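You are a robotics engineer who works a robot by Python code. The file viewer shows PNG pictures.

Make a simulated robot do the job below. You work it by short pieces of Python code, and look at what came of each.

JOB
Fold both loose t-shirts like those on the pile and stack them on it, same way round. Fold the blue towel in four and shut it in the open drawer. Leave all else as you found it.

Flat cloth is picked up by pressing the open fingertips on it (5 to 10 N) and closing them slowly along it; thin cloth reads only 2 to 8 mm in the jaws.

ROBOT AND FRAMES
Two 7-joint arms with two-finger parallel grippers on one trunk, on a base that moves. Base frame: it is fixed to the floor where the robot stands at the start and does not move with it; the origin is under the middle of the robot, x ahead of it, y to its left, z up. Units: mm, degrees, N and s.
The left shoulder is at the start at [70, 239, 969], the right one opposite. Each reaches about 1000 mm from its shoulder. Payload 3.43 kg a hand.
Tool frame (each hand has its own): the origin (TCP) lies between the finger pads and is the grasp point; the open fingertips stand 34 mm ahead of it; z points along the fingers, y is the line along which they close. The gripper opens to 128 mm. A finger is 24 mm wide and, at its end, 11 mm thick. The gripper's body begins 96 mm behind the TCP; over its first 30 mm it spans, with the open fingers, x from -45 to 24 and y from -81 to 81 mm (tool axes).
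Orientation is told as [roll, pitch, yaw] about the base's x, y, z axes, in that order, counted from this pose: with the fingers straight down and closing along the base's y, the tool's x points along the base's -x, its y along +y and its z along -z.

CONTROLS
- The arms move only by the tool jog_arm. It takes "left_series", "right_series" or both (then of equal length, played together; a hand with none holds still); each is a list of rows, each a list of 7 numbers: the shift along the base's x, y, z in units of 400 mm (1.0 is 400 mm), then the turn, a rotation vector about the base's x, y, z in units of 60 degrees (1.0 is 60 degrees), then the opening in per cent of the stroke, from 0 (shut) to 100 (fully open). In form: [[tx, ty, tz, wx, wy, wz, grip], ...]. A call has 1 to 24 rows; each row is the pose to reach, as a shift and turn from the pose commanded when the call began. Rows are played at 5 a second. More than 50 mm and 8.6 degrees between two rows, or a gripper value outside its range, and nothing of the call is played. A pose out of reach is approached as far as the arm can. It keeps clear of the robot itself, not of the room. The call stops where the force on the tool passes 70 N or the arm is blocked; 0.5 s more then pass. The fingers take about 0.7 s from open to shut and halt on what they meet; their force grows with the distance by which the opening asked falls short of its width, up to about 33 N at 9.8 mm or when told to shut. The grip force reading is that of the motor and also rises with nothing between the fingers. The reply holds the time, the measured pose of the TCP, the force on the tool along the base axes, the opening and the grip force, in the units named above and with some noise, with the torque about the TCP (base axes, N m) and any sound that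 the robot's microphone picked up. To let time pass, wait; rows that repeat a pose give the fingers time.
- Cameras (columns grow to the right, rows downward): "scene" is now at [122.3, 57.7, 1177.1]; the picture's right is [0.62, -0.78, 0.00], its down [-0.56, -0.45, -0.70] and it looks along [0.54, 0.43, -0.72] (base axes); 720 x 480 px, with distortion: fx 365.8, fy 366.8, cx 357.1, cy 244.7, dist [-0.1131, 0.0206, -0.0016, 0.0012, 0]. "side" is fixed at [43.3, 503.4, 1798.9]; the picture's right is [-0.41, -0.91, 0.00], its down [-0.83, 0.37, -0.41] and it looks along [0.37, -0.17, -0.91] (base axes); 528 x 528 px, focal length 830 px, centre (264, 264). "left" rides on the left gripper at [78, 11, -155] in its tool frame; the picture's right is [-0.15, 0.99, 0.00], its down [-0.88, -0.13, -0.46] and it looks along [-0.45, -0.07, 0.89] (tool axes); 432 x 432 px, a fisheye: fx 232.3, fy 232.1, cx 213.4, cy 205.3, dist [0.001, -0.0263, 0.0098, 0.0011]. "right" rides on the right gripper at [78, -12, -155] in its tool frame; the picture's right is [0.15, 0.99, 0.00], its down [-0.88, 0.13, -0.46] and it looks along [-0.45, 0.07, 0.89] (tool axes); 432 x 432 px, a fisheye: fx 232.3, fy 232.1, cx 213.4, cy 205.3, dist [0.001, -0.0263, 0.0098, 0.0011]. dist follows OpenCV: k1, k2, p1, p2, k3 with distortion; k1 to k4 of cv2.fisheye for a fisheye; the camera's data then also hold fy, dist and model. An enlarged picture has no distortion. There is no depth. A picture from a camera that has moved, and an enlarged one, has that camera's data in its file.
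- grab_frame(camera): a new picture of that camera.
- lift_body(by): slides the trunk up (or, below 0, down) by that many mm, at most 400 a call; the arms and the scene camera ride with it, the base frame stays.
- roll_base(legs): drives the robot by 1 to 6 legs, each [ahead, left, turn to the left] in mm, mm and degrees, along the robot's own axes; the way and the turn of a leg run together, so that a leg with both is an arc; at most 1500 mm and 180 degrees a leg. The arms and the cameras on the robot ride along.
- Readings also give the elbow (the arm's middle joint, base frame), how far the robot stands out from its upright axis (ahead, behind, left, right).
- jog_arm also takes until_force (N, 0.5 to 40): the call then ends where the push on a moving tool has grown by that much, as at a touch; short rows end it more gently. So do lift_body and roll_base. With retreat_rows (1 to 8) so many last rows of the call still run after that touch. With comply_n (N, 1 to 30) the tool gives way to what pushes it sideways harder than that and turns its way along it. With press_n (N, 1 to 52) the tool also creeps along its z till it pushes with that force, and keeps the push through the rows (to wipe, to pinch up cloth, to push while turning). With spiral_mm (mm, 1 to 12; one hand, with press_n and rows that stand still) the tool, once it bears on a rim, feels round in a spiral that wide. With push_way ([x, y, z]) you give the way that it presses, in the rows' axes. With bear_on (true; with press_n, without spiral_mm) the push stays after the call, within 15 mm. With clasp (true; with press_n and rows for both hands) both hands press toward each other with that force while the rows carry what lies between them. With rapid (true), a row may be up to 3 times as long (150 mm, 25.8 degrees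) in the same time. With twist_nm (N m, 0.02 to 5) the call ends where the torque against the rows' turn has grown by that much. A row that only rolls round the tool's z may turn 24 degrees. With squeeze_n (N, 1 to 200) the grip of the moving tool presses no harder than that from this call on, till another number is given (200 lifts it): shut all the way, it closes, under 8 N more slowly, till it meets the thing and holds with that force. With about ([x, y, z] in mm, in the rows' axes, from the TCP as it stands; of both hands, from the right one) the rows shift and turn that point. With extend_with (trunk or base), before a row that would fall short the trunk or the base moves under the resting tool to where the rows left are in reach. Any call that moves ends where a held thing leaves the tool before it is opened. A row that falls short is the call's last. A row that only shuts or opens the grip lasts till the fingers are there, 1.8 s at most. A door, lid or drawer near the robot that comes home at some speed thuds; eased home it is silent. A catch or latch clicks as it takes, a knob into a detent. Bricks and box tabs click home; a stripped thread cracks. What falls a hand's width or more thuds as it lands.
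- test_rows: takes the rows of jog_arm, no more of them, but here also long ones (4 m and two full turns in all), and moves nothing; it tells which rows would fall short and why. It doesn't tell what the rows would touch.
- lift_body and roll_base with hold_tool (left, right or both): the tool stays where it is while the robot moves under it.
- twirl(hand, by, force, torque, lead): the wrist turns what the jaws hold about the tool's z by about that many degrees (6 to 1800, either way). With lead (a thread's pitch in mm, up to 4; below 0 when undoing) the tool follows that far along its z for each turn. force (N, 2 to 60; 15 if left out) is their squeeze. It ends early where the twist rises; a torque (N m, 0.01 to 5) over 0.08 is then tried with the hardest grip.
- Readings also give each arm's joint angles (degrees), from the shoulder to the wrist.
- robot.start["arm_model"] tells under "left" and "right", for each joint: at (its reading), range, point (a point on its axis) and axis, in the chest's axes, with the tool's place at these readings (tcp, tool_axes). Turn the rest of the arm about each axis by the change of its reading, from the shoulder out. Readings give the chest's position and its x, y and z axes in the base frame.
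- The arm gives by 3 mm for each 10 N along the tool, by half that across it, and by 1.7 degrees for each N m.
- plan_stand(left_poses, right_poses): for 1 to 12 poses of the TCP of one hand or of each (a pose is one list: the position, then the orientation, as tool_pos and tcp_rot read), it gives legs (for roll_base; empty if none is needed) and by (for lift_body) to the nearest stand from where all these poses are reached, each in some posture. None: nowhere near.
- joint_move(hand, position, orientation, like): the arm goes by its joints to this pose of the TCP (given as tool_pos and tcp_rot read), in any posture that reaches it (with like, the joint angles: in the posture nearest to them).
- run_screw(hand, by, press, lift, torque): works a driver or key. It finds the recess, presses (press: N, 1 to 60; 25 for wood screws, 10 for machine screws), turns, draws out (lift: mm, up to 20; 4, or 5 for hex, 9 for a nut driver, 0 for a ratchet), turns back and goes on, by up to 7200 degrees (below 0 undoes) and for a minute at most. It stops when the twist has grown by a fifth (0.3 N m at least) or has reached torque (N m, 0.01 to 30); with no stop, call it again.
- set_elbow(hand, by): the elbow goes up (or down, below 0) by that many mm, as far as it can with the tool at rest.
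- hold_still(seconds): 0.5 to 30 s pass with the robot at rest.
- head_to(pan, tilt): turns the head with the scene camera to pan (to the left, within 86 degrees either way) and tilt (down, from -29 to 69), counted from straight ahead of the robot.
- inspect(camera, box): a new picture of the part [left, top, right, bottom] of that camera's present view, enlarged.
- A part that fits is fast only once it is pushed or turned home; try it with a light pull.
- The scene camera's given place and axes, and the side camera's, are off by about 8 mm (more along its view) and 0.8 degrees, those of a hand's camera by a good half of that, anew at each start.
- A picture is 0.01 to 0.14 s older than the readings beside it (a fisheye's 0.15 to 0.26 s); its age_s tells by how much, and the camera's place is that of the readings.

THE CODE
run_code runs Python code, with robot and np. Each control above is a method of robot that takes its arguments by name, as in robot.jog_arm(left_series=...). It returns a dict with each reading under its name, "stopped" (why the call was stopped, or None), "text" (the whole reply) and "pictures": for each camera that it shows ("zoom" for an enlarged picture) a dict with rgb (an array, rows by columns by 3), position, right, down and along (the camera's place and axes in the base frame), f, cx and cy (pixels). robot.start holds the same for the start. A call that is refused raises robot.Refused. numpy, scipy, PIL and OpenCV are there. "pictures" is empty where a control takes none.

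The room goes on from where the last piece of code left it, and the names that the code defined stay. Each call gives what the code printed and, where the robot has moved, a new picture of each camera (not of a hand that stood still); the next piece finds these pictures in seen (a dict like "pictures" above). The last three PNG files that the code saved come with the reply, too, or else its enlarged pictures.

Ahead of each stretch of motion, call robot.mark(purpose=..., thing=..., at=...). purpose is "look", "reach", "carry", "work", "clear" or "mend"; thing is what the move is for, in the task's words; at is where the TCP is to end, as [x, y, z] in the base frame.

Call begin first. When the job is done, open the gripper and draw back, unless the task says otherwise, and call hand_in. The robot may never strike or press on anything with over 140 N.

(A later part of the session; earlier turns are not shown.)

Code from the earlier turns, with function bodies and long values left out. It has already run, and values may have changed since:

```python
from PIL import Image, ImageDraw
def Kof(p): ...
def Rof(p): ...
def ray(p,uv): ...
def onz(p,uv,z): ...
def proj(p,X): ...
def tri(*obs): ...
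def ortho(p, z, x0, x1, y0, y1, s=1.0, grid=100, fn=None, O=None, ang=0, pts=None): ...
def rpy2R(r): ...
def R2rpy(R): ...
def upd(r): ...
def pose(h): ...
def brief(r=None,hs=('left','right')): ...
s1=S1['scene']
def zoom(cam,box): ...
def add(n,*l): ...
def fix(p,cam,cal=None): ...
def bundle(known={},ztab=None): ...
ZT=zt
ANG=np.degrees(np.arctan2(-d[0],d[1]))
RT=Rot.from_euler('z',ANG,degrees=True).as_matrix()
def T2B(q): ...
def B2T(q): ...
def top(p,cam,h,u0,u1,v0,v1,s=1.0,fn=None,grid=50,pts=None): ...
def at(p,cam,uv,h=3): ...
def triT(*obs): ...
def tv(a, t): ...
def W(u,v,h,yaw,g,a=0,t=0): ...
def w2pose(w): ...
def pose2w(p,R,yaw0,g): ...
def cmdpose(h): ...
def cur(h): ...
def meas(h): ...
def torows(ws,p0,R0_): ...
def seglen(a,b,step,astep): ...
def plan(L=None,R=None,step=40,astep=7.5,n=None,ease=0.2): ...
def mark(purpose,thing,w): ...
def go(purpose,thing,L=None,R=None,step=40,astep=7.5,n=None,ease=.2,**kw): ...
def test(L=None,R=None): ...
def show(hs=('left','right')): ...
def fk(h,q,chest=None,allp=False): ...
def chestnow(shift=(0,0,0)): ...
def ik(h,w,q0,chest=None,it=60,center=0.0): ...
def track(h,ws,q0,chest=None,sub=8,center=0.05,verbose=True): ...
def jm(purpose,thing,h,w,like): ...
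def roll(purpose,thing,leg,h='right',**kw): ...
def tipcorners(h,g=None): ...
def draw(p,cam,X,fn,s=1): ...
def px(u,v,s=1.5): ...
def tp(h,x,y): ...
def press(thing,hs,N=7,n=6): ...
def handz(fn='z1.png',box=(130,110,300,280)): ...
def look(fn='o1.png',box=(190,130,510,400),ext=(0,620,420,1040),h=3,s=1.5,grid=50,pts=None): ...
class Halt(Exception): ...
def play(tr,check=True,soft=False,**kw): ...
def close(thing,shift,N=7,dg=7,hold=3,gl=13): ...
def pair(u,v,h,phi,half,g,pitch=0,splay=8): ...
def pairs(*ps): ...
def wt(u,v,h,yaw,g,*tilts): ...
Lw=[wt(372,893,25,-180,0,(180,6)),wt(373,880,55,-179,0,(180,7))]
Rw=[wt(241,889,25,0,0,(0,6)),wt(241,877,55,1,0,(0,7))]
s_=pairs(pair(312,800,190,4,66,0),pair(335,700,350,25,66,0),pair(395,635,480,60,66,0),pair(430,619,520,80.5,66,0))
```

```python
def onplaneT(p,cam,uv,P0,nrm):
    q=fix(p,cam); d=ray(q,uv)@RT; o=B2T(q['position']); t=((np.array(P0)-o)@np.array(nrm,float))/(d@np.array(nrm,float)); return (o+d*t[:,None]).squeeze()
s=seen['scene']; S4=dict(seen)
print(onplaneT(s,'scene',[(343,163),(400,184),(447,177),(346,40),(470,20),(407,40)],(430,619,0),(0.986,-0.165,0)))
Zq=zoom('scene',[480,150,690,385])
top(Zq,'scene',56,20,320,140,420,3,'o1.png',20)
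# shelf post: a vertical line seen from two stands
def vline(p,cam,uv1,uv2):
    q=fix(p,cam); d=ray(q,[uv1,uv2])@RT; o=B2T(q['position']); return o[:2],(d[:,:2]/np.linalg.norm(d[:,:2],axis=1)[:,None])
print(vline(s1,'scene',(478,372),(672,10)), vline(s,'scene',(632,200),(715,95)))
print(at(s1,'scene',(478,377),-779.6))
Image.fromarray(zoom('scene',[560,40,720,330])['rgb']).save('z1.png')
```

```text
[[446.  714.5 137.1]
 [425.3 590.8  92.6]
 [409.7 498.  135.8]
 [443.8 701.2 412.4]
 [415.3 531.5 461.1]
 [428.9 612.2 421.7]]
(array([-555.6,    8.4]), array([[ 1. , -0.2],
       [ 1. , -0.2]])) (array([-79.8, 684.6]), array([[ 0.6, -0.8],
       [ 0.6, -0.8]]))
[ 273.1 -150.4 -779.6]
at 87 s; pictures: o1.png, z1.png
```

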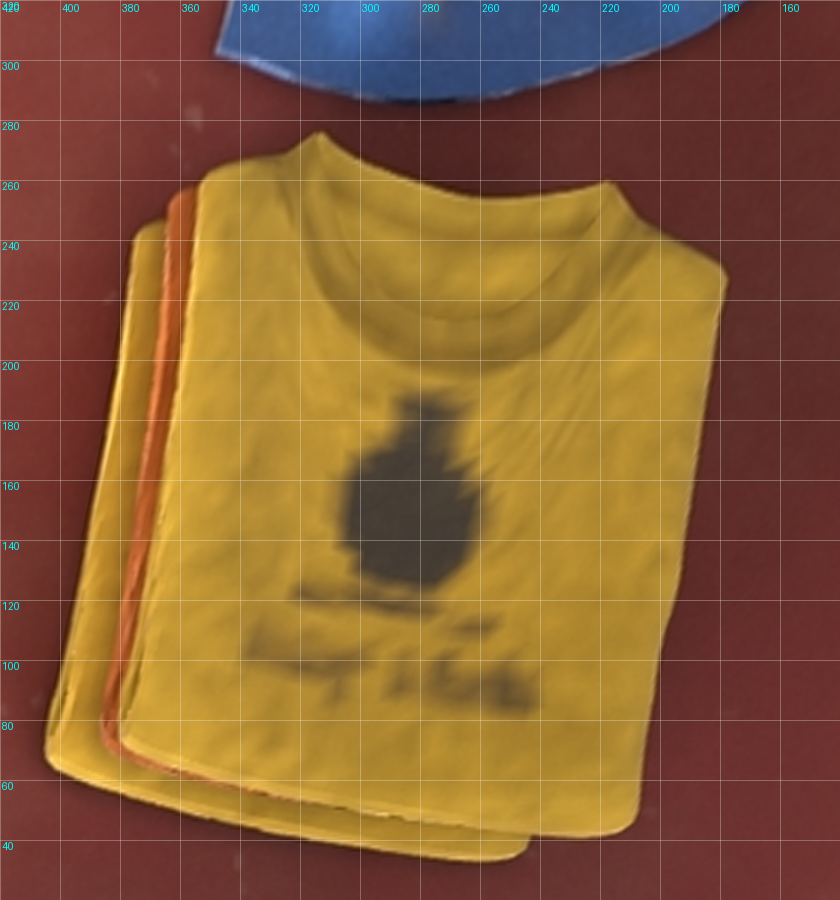

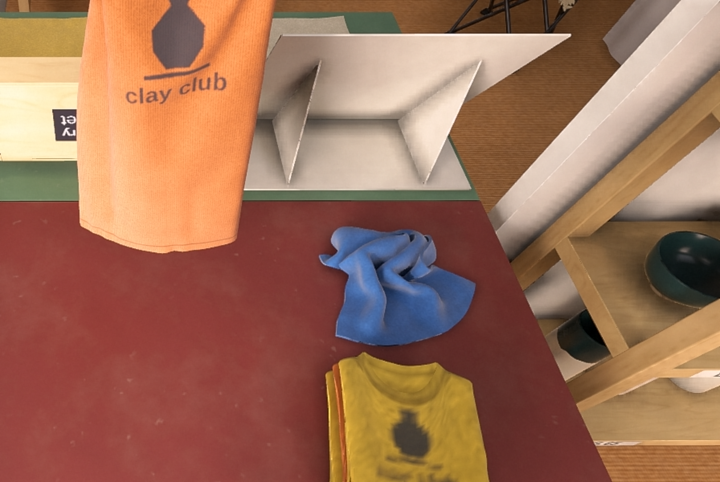

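```python
hs=zoom('scene',[320,0,490,200]); hl=zoom('left',[180,70,280,190]); hr=zoom('right',[160,70,260,190])
print(triT((s,'scene',(343,163)),(S4['left'],'left',(227,87))), triT((s,'scene',(447,177)),(S4['right'],'right',(211,81))))
m=(s['rgb'][...,0].astype(int)>190)&(s['rgb'][...,1]>90)&(s['rgb'][...,1]<195)&(s['rgb'][...,2]<150)
for row in (5,30,60,90,120,150):
    c=np.where(m[row,335:480])[0]+335; X=onplaneT(s,'scene',[(c.min(),row),(c.max(),row)],(440,619,0),(0.986,-0.165,0)); print(row,X.round().tolist())
```

```text
(array([484.4, 713.3,  95.3]), [3.4, 3.4]) (array([431. , 489.7, 110.2]), [0.2, 0.2])
5 [[452.0, 690.0, 461.0], [425.0, 531.0, 477.0]]
30 [[453.0, 698.0, 423.0], [425.0, 529.0, 441.0]]
60 [[454.0, 704.0, 372.0], [424.0, 526.0, 394.0]]
90 [[454.0, 700.0, 315.0], [423.0, 520.0, 340.0]]
120 [[451.0, 687.0, 250.0], [423.0, 515.0, 277.0]]
150 [[442.0, 631.0, 180.0], [421.0, 505.0, 203.0]]
at 87 s; pictures: 139_zoom.png, 140_zoom.png, 141_zoom.png
```

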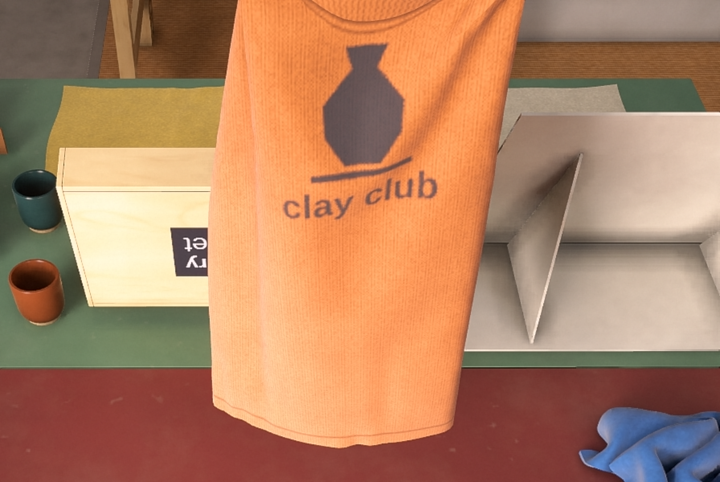

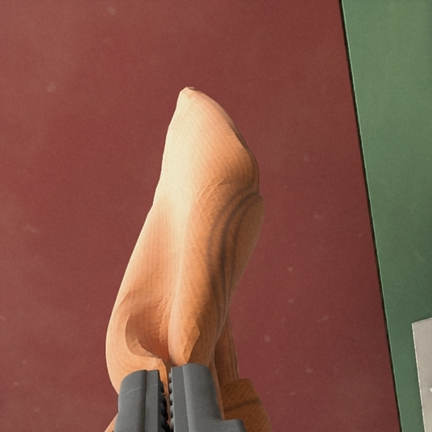

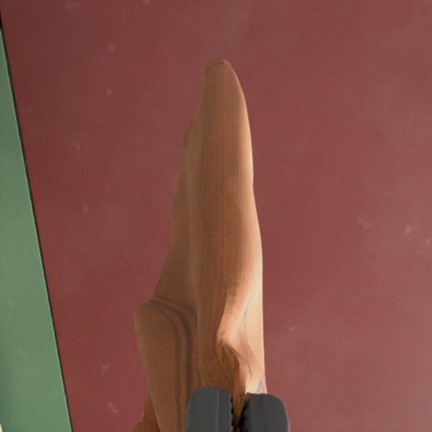

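```python
s_=pairs(pair(430,619,520,80.5,32,0,0,24))
go('work','orange t-shirt',**s_,n=8); show()
hs=zoom('scene',[320,0,490,200]); hl=zoom('left',[160,40,290,200]); hr=zoom('right',[150,40,280,200])
```

```text
left [435.2 650.5 518.7 -99.7 -23.4   4.1   2. ] F [ 1.2 -0.  -0.2] gf 32.9 q [101  16 -72  76 110 -93 -34] elb [ 273. 1017.  632.]
right [424.6 586.6 518.4  80.5  23.9  -4.1   3.8] F [-1.  -1.4  0.7] gf 32.6 q [101  35 -71  92 108 -91 -18] elb [223. 227. 620.]
t 89.3 chest [-200.1  686.3  543.9]
at 90 s; pictures: scene, right, left, side, 144_zoom.png, 145_zoom.png, 146_zoom.png
```

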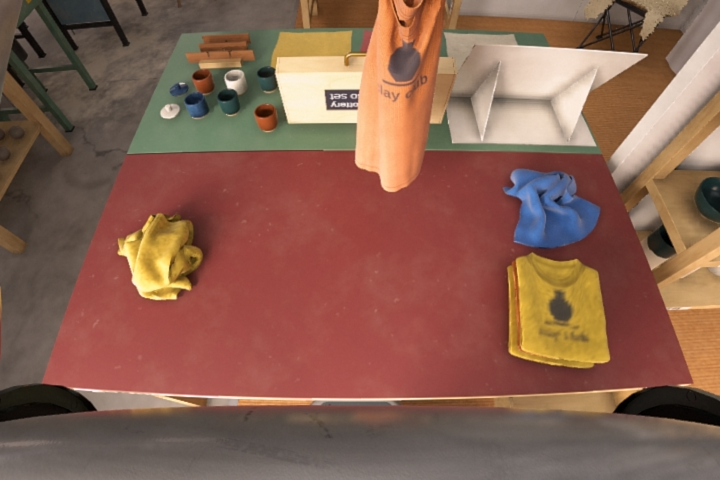

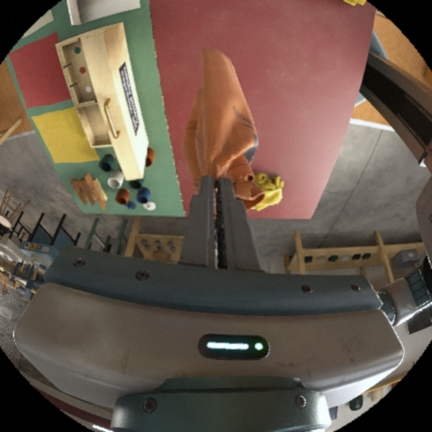

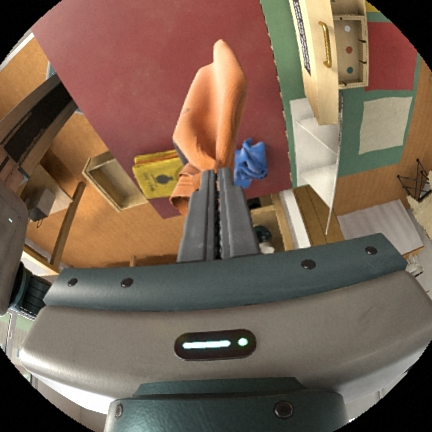

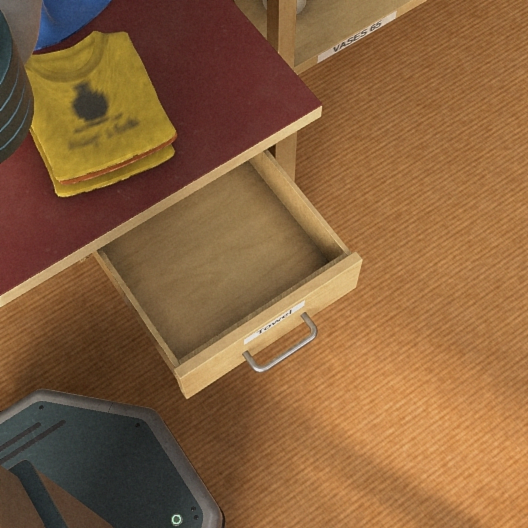

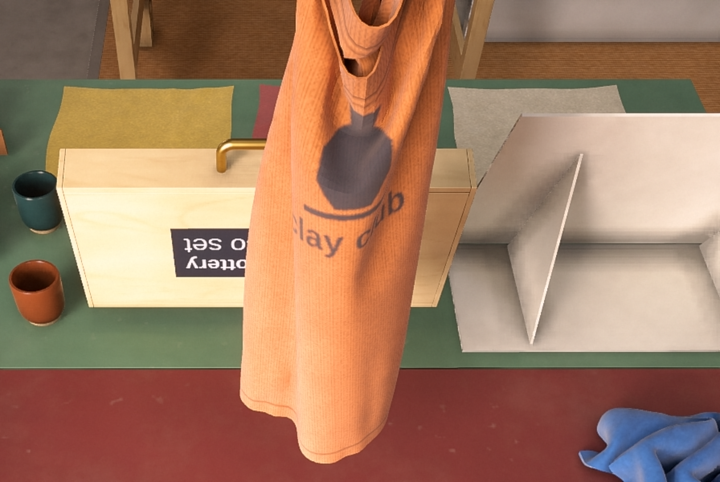

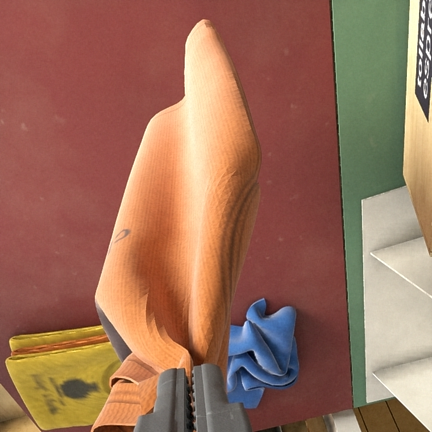

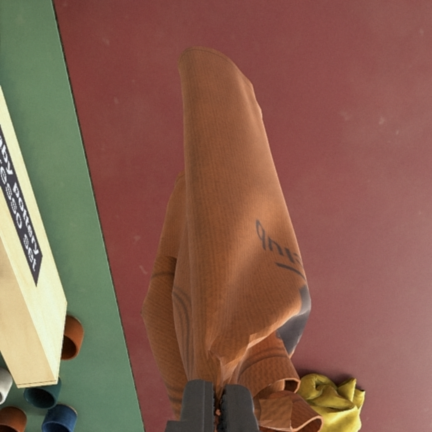

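```python
roll('carry','orange t-shirt',[-137,-357,0]); show()
AX=np.array([0.988,-0.156]); PS=np.array([245.5,266.])
def onpile(s,h,half,g=0,pitch=0,splay=8,lat=0): 
    c=PS+AX*s+lat*np.array([0.156,0.988]); return pair(c[0],c[1],h,81,half,g,pitch,splay)
```

```text
left [302.9 295.4 517.5 -99.7 -23.6   4.3   2. ] F [0.4 0.1 0.1] gf 32.8 q [101  16 -72  76 110 -93 -34] elb [140. 660. 632.]
right [292.1 231.3 517.5  80.4  23.7  -4.    3.8] F [-1.1 -1.3  0.5] gf 32.8 q [101  35 -72  92 108 -91 -18] elb [  89. -130.  620.]
t 92.1 chest [-332.9  331.5  543.8]
at 92 s; pictures: scene, right, left, side
```

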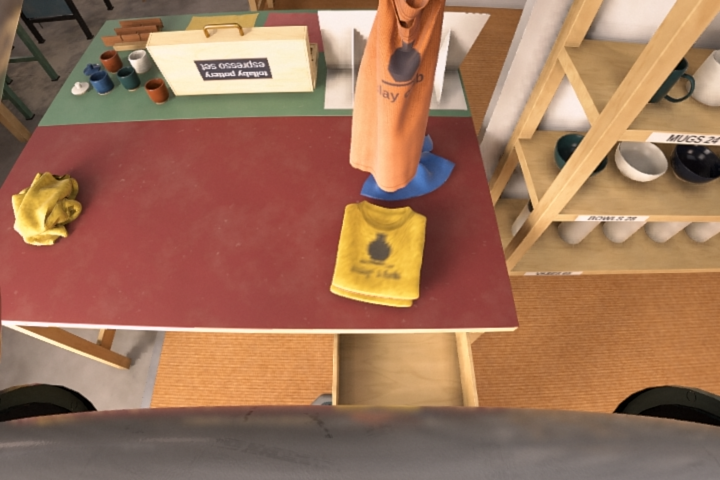

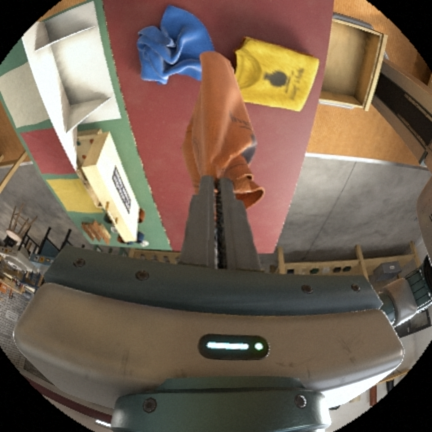

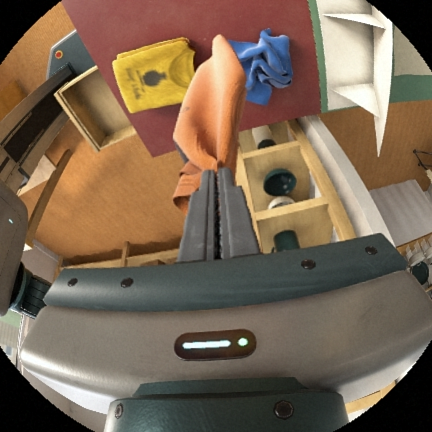

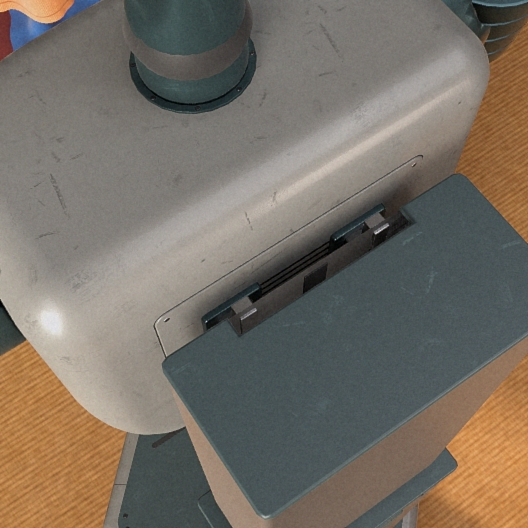

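```python
s=seen['scene']; S5=dict(seen)
print('TFR',at(s,'scene',(517,326),0))
print('pile',at(s,'scene',[(345,207),(426,220),(330,284),(418,298)],56))
print('hem',at(s,'scene',[(350,164),(388,192),(415,176)],100))
print('hemL',triT((s,'scene',(350,164)),(S5['left'],'left',(219,35))),'hemR',triT((s,'scene',(417,172)),(S5['right'],'right',(204,52))))
print('shelf post', at(s,'scene',(508,272),-700))
o,dd=vline(s,'scene',(520,250),(700,20)); o1,d1=vline(s1,'scene',(478,372),(672,10))
print(o+dd[0]*np.linalg.solve(np.c_[dd[0],-d1[0]],o1-o)[0])
```

```text
TFR [-0.8 -2.2  0. ]
pile [[257.  355.2  56. ]
 [222.5 177.7  56. ]
 [ 72.3 382.4  56. ]
 [ 42.3 210.   56. ]]
hem [[343.4 344.1 100. ]
 [264.9 262.3 100. ]
 [309.  200.8 100. ]]
hemL (array([346.8, 341.8,  97.2]), [2.4, 2.4]) hemR (array([333.4, 199. ,  90.6]), [7.2, 7.2])
shelf post [ 445.2 -331.3 -700. ]
[ 274.3 -140. ]
at 92 s; pictures: none, as the robot has not moved
```

```python
s_=pairs(onpile(45,475,33,0,0,24,-6),onpile(-12,452,33,0,0,24,-6),onpile(-105,368,35,0,0,22,-5),onpile(-200,270,42,0,0,18,-4))
go('work','orange t-shirt',**s_,step=28); show()
hl=zoom('left',[120,0,330,210]); hr=zoom('right',[110,0,320,210]); hs=zoom('scene',[280,130,500,350])
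```

```text
Traceback (most recent call last):
  File "code46", line 3, in <module>
    go('work','orange t-shirt',**s_,step=28); show()
    ~~^^^^^^^^^^^^^^^^^^^^^^^^^^^^^^^^^^^^^^
  File "code13", line 63, in go
    return play(plan(L,R,step,astep,n,ease),**kw)
  File "code26", line 8, in play
    if 'every row is in reach' not in t: raise Halt('not played (%d rows): '%n+t)
                                         ^^^^^^^^^^^^^^^^^^^^^^^^^^^^^^^^^^^^^^^^
Halt: not played (16 rows): right hand would fall short: row 16 (row 16: joint 4 at its end (1 is at the shoulder); short by 9.0 mm and 0.0 degrees; the last pose is in reach with the trunk moved by 50.0 mm; with extend_with the robot looks for a place from which the rows are in reach)
at 92 s; pictures: scene, side
```

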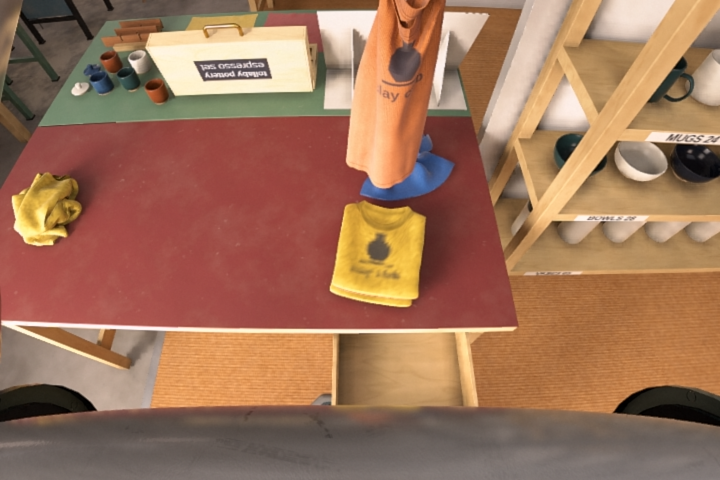

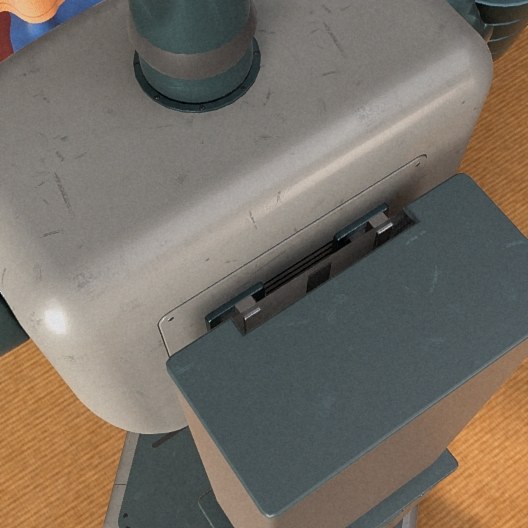

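```python
s_=pairs(onpile(45,475,33,0,0,24,-6),onpile(-12,452,33,0,2,24,-6),onpile(-105,368,35,0,7,22,-5),onpile(-200,270,42,0,14,18,-4))
go('work','orange t-shirt',**s_,step=28); show()
hl=zoom('left',[120,0,330,210]); hr=zoom('right',[110,0,320,210]); hs=zoom('scene',[280,130,500,350])
```

```text
left [ 53.  333.1 270.6 -98.9 -15.6  16.3   2. ] F [ 0.9 -0.8  0.5] gf 32.6 q [ 82  28 -84 124 100 -79  -5] elb [120. 742. 486.]
right [ 38.9 249.1 271.1  81.   20.1  10.7   3.8] F [-0.2 -1.3  0.7] gf 32.8 q [ 80  43 -82 135  96 -76  10] elb [  60. -178.  485.]
t 96.9 chest [-335.4  329.2  543.5]
at 97 s; pictures: scene, right, left, side, 154_zoom.png, 155_zoom.png, 156_zoom.png
```

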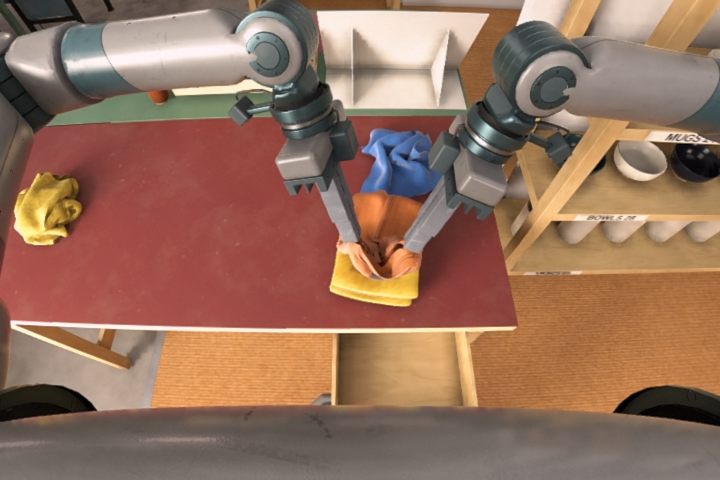

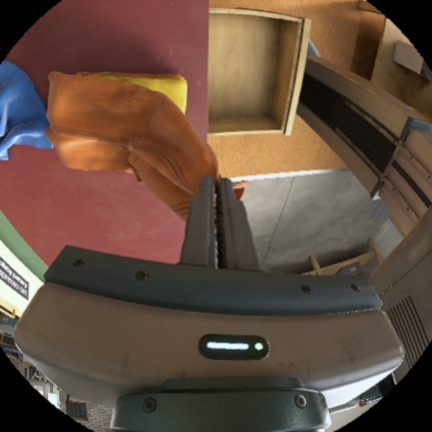

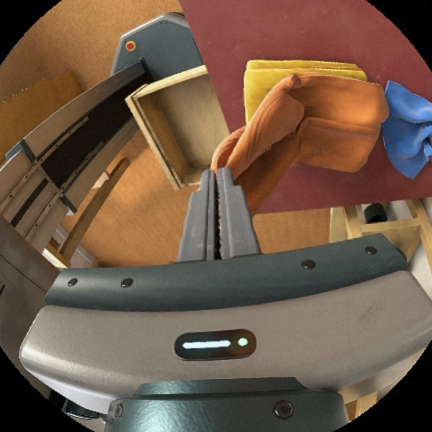

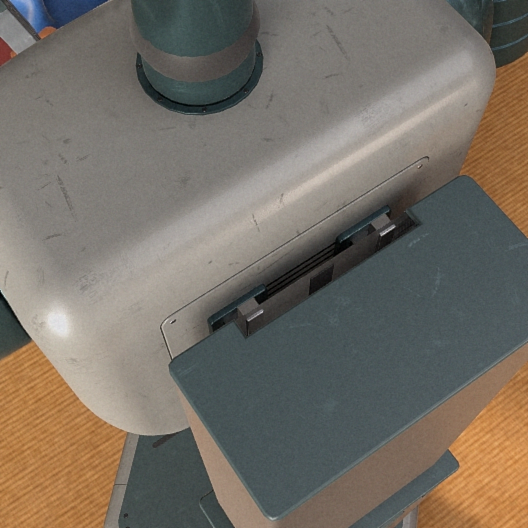

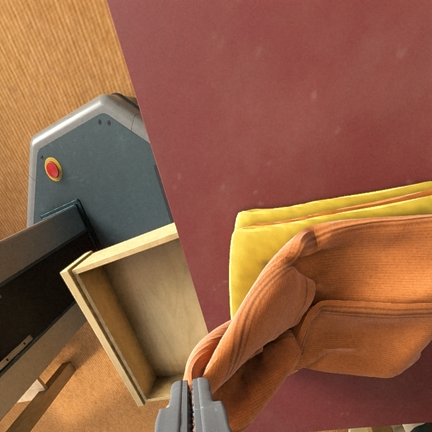

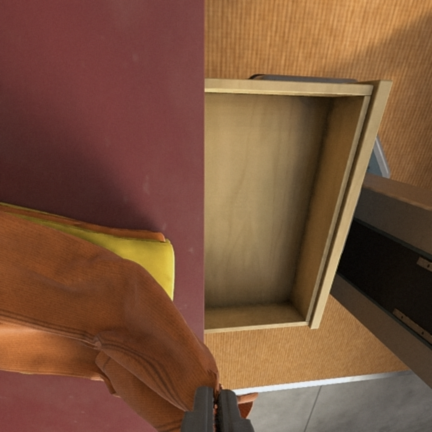

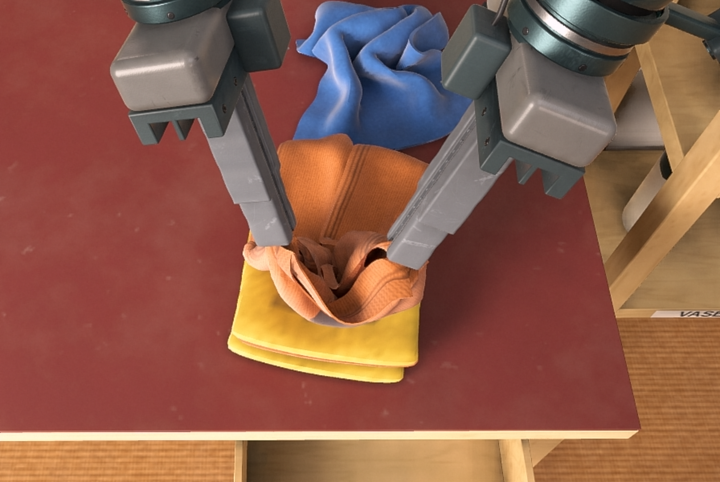

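```python
S6=dict(seen)
hl=zoom('left',[230,40,420,200]); hr=zoom('right',[30,50,220,210])
def topP(p,cam,h,s=2,ext=(-260,110,-150,150)):
    return ortho(fix(p,cam),ZT+h,*ext,s,50,None,T2B(np.r_[PS,0])[:2],ANG-9)
ims=[topP(hl,'left',64),topP(hs,'scene',64),topP(hr,'right',64)]
Image.fromarray(np.concatenate([np.array(i) for i in ims],1)).save('o1.png')
```

```text
at 98 s; pictures: o1.png
```

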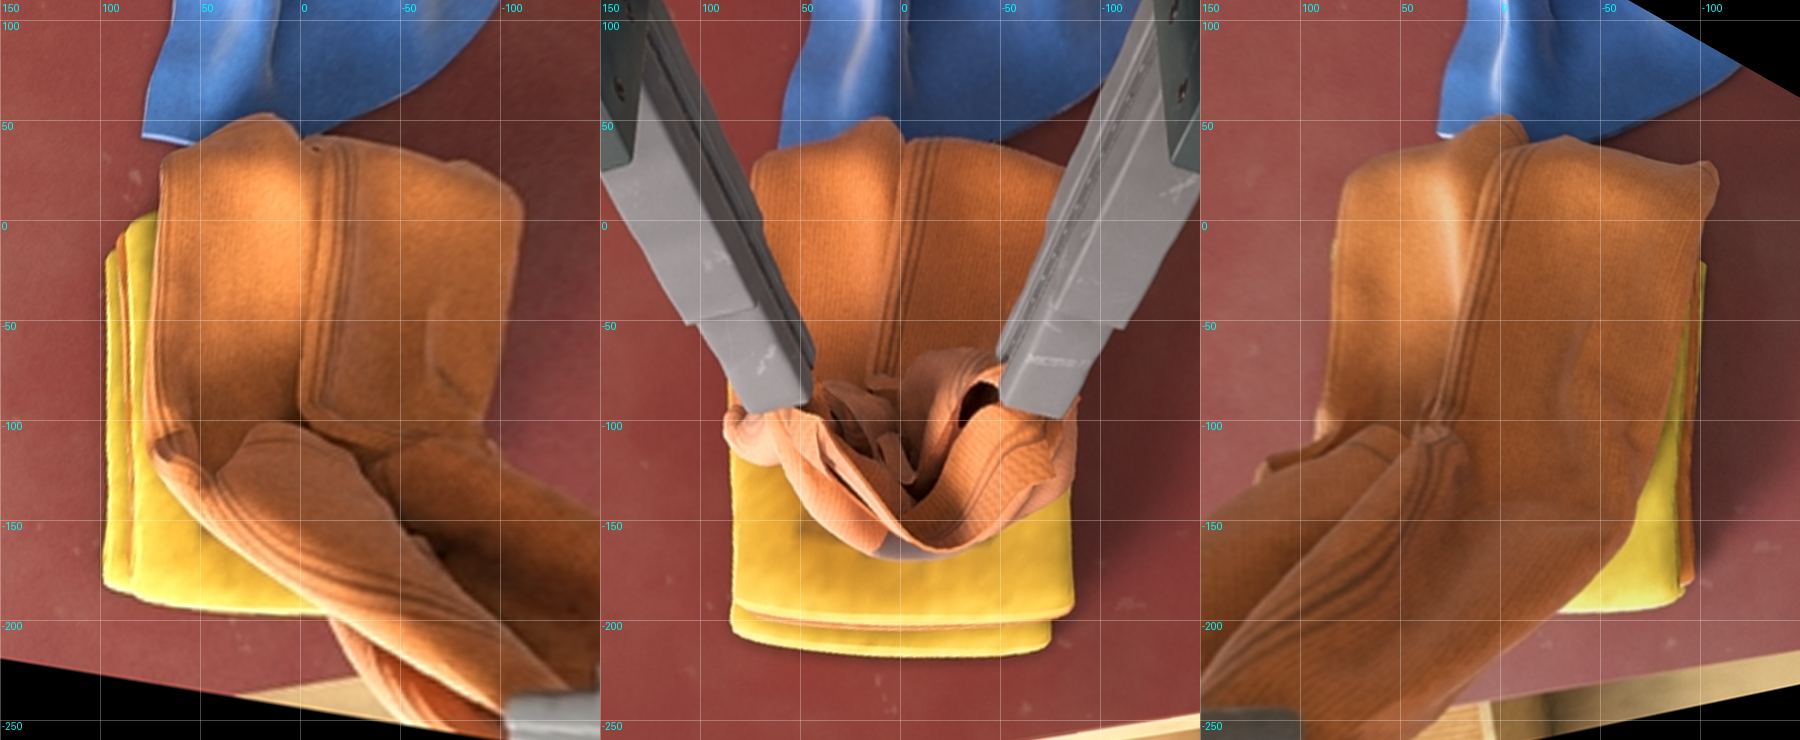

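```python
s_=pairs(onpile(-105,370,55,0,8,12,0),onpile(-10,470,65,0,2,8,0),onpile(25,510,64,0,0,9,0),onpile(30,510,50,0,0,18,0))
go('mend','orange t-shirt',**s_,step=32); show()
hl=zoom('left',[140,10,320,190]); hr=zoom('right',[130,10,310,190]); hs=zoom('scene',[290,0,490,230])
```

```text
left [283.2 310.3 509.6 -99.2 -17.5   3.    2. ] F [ 0.6 -0.1 -0.6] gf 33.0 q [102  17 -74  80 108 -96 -30] elb [137. 665. 638.]
right [267.6 211.7 509.8  81.   17.8  -2.4   3.8] F [-0.8 -1.1  0.7] gf 32.3 q [102  35 -72  95 108 -96 -15] elb [  87. -131.  625.]
t 101.8 chest [-334.3  328.9  544.7]
at 102 s; pictures: scene, right, left, side, 162_zoom.png, 163_zoom.png, 164_zoom.png
```

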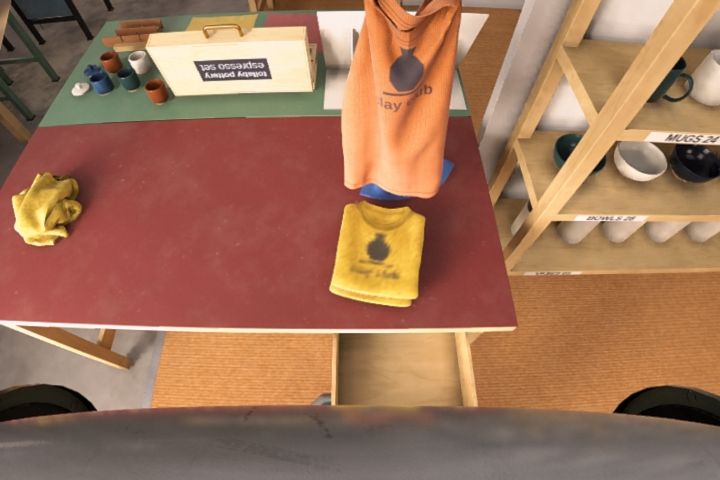

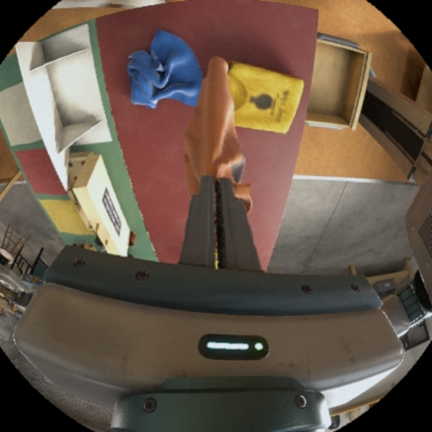

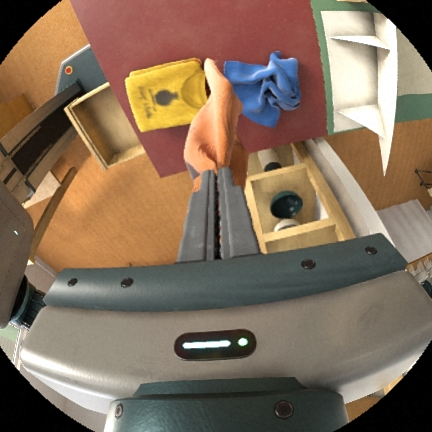

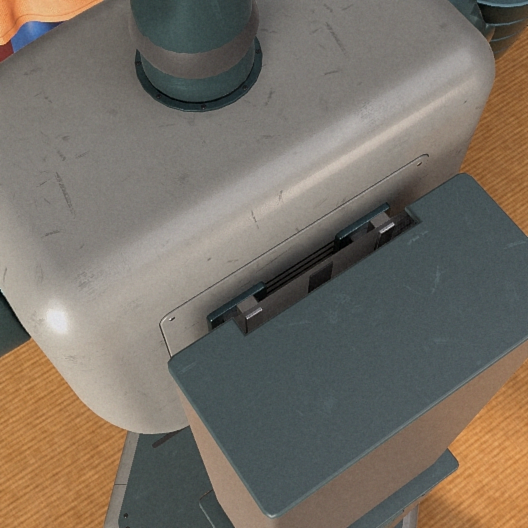

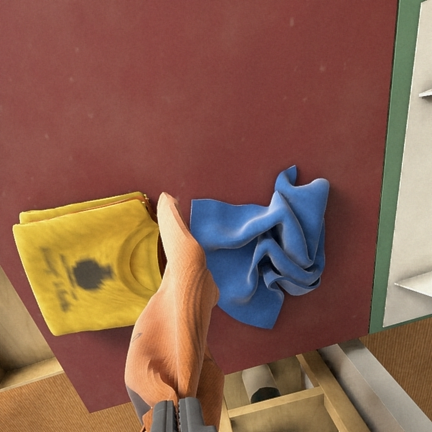

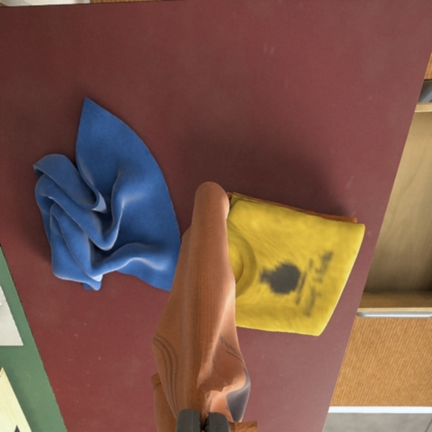

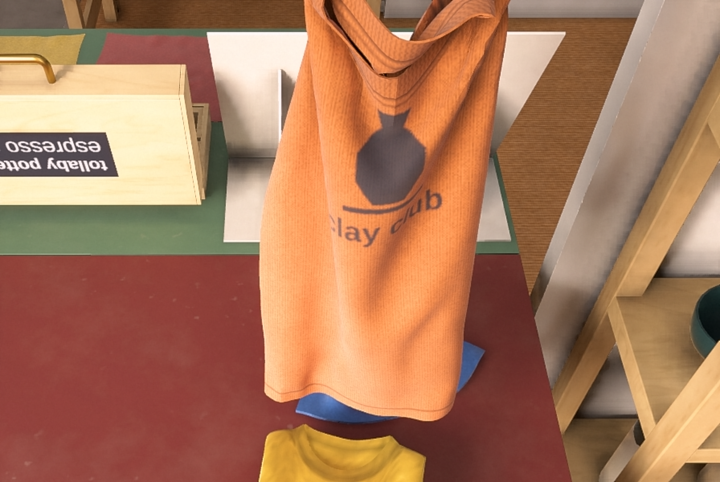

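```python
roll('mend','orange t-shirt',[100,171,0])
s_=pairs(pair(440,520,490,87,66,0,0,8),pair(490,565,460,90,67,0,0,8))
go('mend','orange t-shirt',**s_,step=32); show()
hl=zoom('left',[140,40,320,220]); hr=zoom('right',[130,40,310,220]); hs=zoom('scene',[220,0,420,230])
```

```text
left [490.5 631.9 459.6 -90.1  -7.9  -0.1   2. ] F [ 0.4  0.2 -0.2] gf 32.6 q [ 102   22  -81   65  100 -101  -45] elb [229. 870. 627.]
right [491.3 498.3 459.8  89.9   7.8  -0.1   3.5] F [-0.4 -0.2 -0.1] gf 33.0 q [ 102    7  -80   55   98 -100  -40] elb [247. 238. 632.]
t 107.7 chest [-234.1  498.9  543.7]
at 108 s; pictures: scene, right, left, side, 169_zoom.png, 170_zoom.png, 171_zoom.png
```

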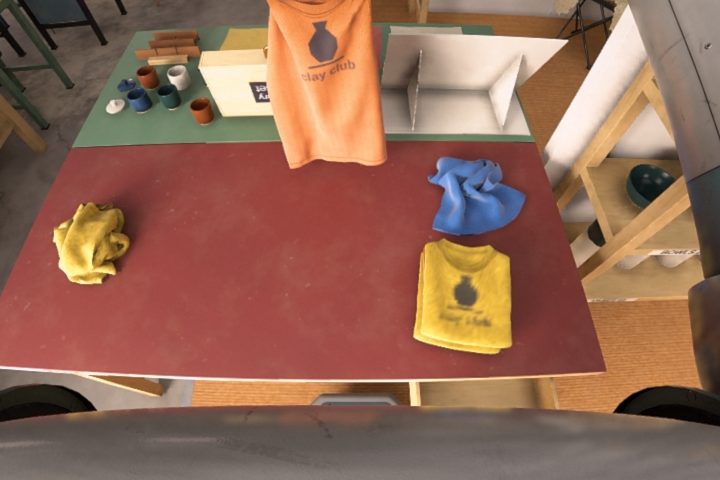

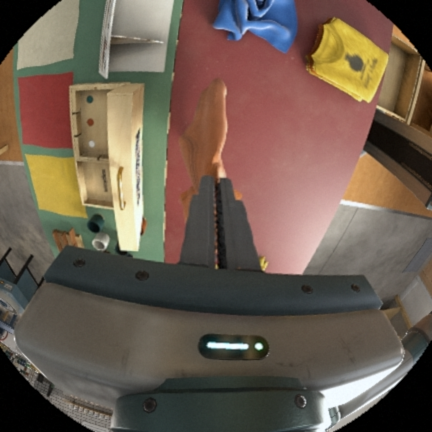

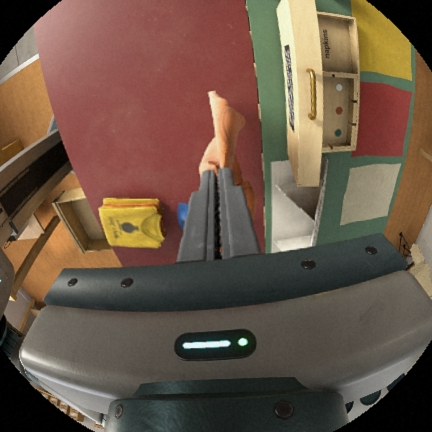

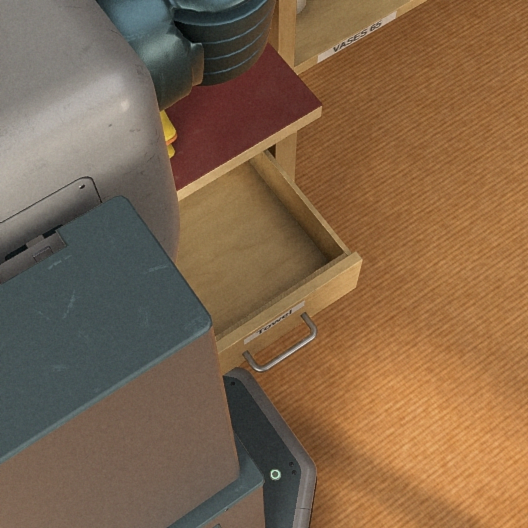

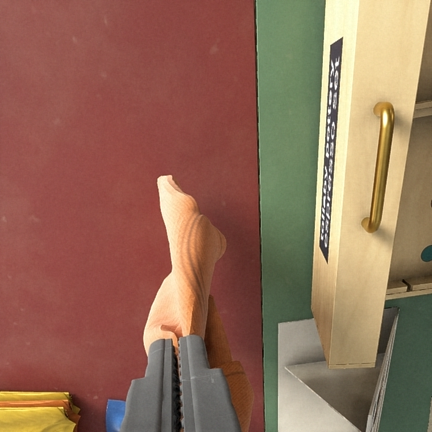

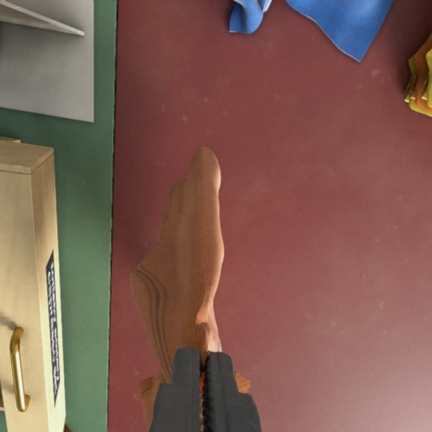

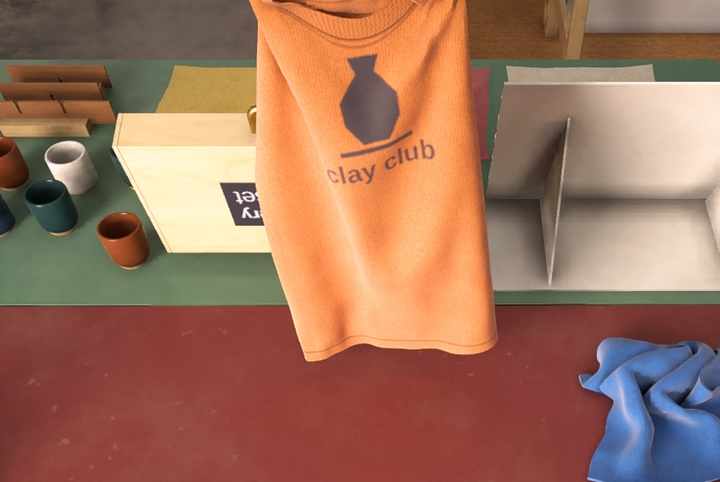

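```python
s_=pairs(pair(485,565,415,90,66,0,0,8),pair(440,565,370,90,62,0,0,10),pair(260,565,170,90,62,0,4,10),pair(130,565,50,90,66,0,2,8),pair(82,565,14,90,67,0,0,6))
go('mend','orange t-shirt',**s_,step=32); show()
z=look(box=(200,130,460,400),ext=(0,620,380,780),s=1.5)
```

```text
left [ 82.  631.3  14.1 -90.   -6.2  -0.1   2. ] F [1.3 0.  0.6] gf 32.7 q [  56   40 -104  134   44  -78   10] elb [112. 991. 338.]
right [ 82.  498.5  13.8  89.9   6.    0.2   3.8] F [ 0.2 -0.1  0.4] gf 32.9 q [  59   19 -107  125   49  -81   22] elb [181. 150. 320.]
t 114.1 chest [-236.8  499.2  543.5]
at 114 s; pictures: scene, right, left, side, o1.png
```

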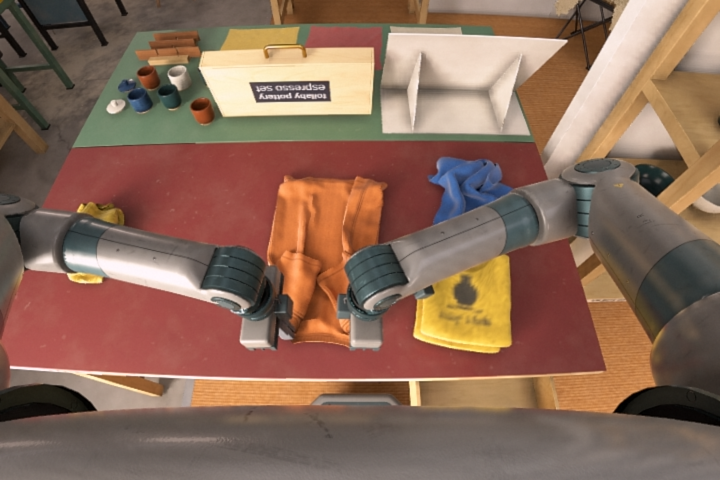

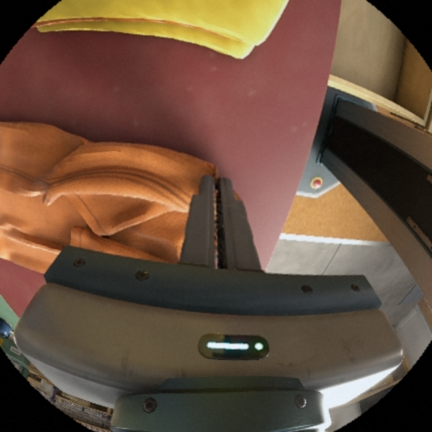

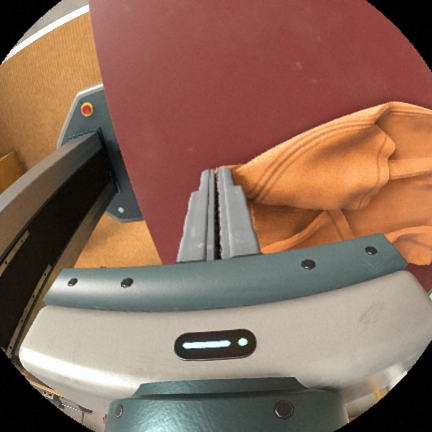

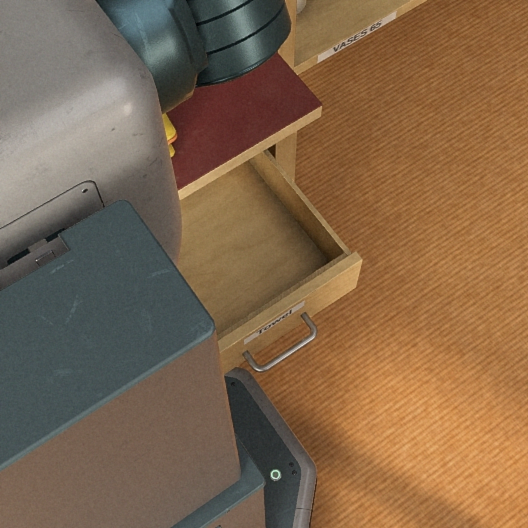

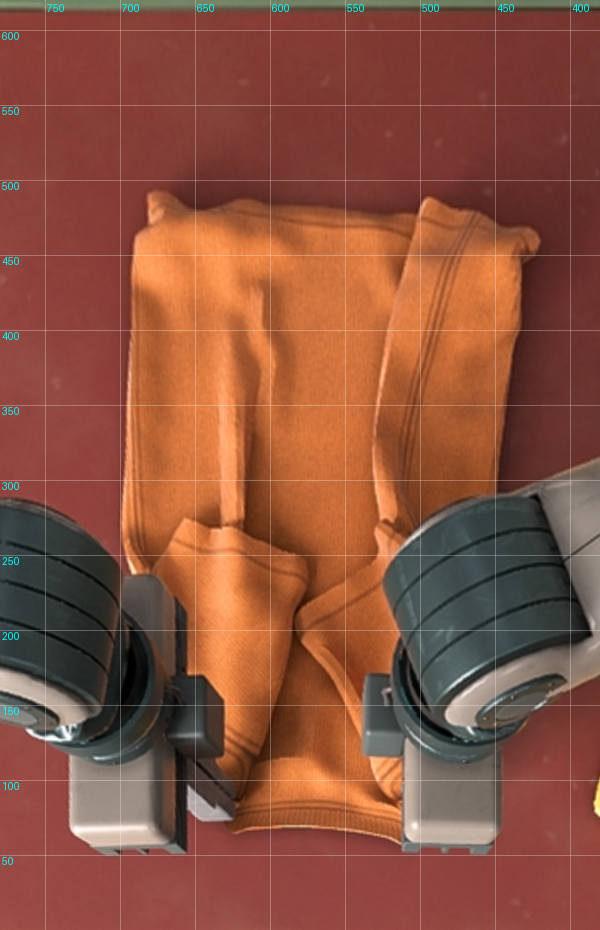

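```python
l0,r0=pair(82,565,14,90,67,22,0,6); l1,r1=pair(84,565,45,90,70,30,0,6)
go('mend','orange t-shirt',L=[l0,l1,W(150,720,120,-70,32),W(200,790,150,-50,32)],R=[r0,r1,W(200,470,130,100,32),W(400,470,170,120,32)]); show()
z=look(box=(220,150,440,380),ext=(20,540,400,760),s=2,grid=20)
Image.fromarray(z['rgb']).save('z1.png')
```

```text
left [200.1 789.8 149.8 -50.2  -0.3   0.   31. ] F [-0.1 -0.7 -0.7] gf 0.1 q [ 72  61 -91 130  73 -83  21] elb [  57. 1095.  466.]
right [400.4 470.8 169.5 120.    0.1  -0.   30.5] F [-0.3 -0.   0. ] gf 0.0 q [ 83  16 -94  85  83 -83 -51] elb [244. 169. 483.]
t 117.6 chest [-235.5  499.8  543.6]
at 118 s; pictures: scene, right, left, side, o1.png, z1.png
```

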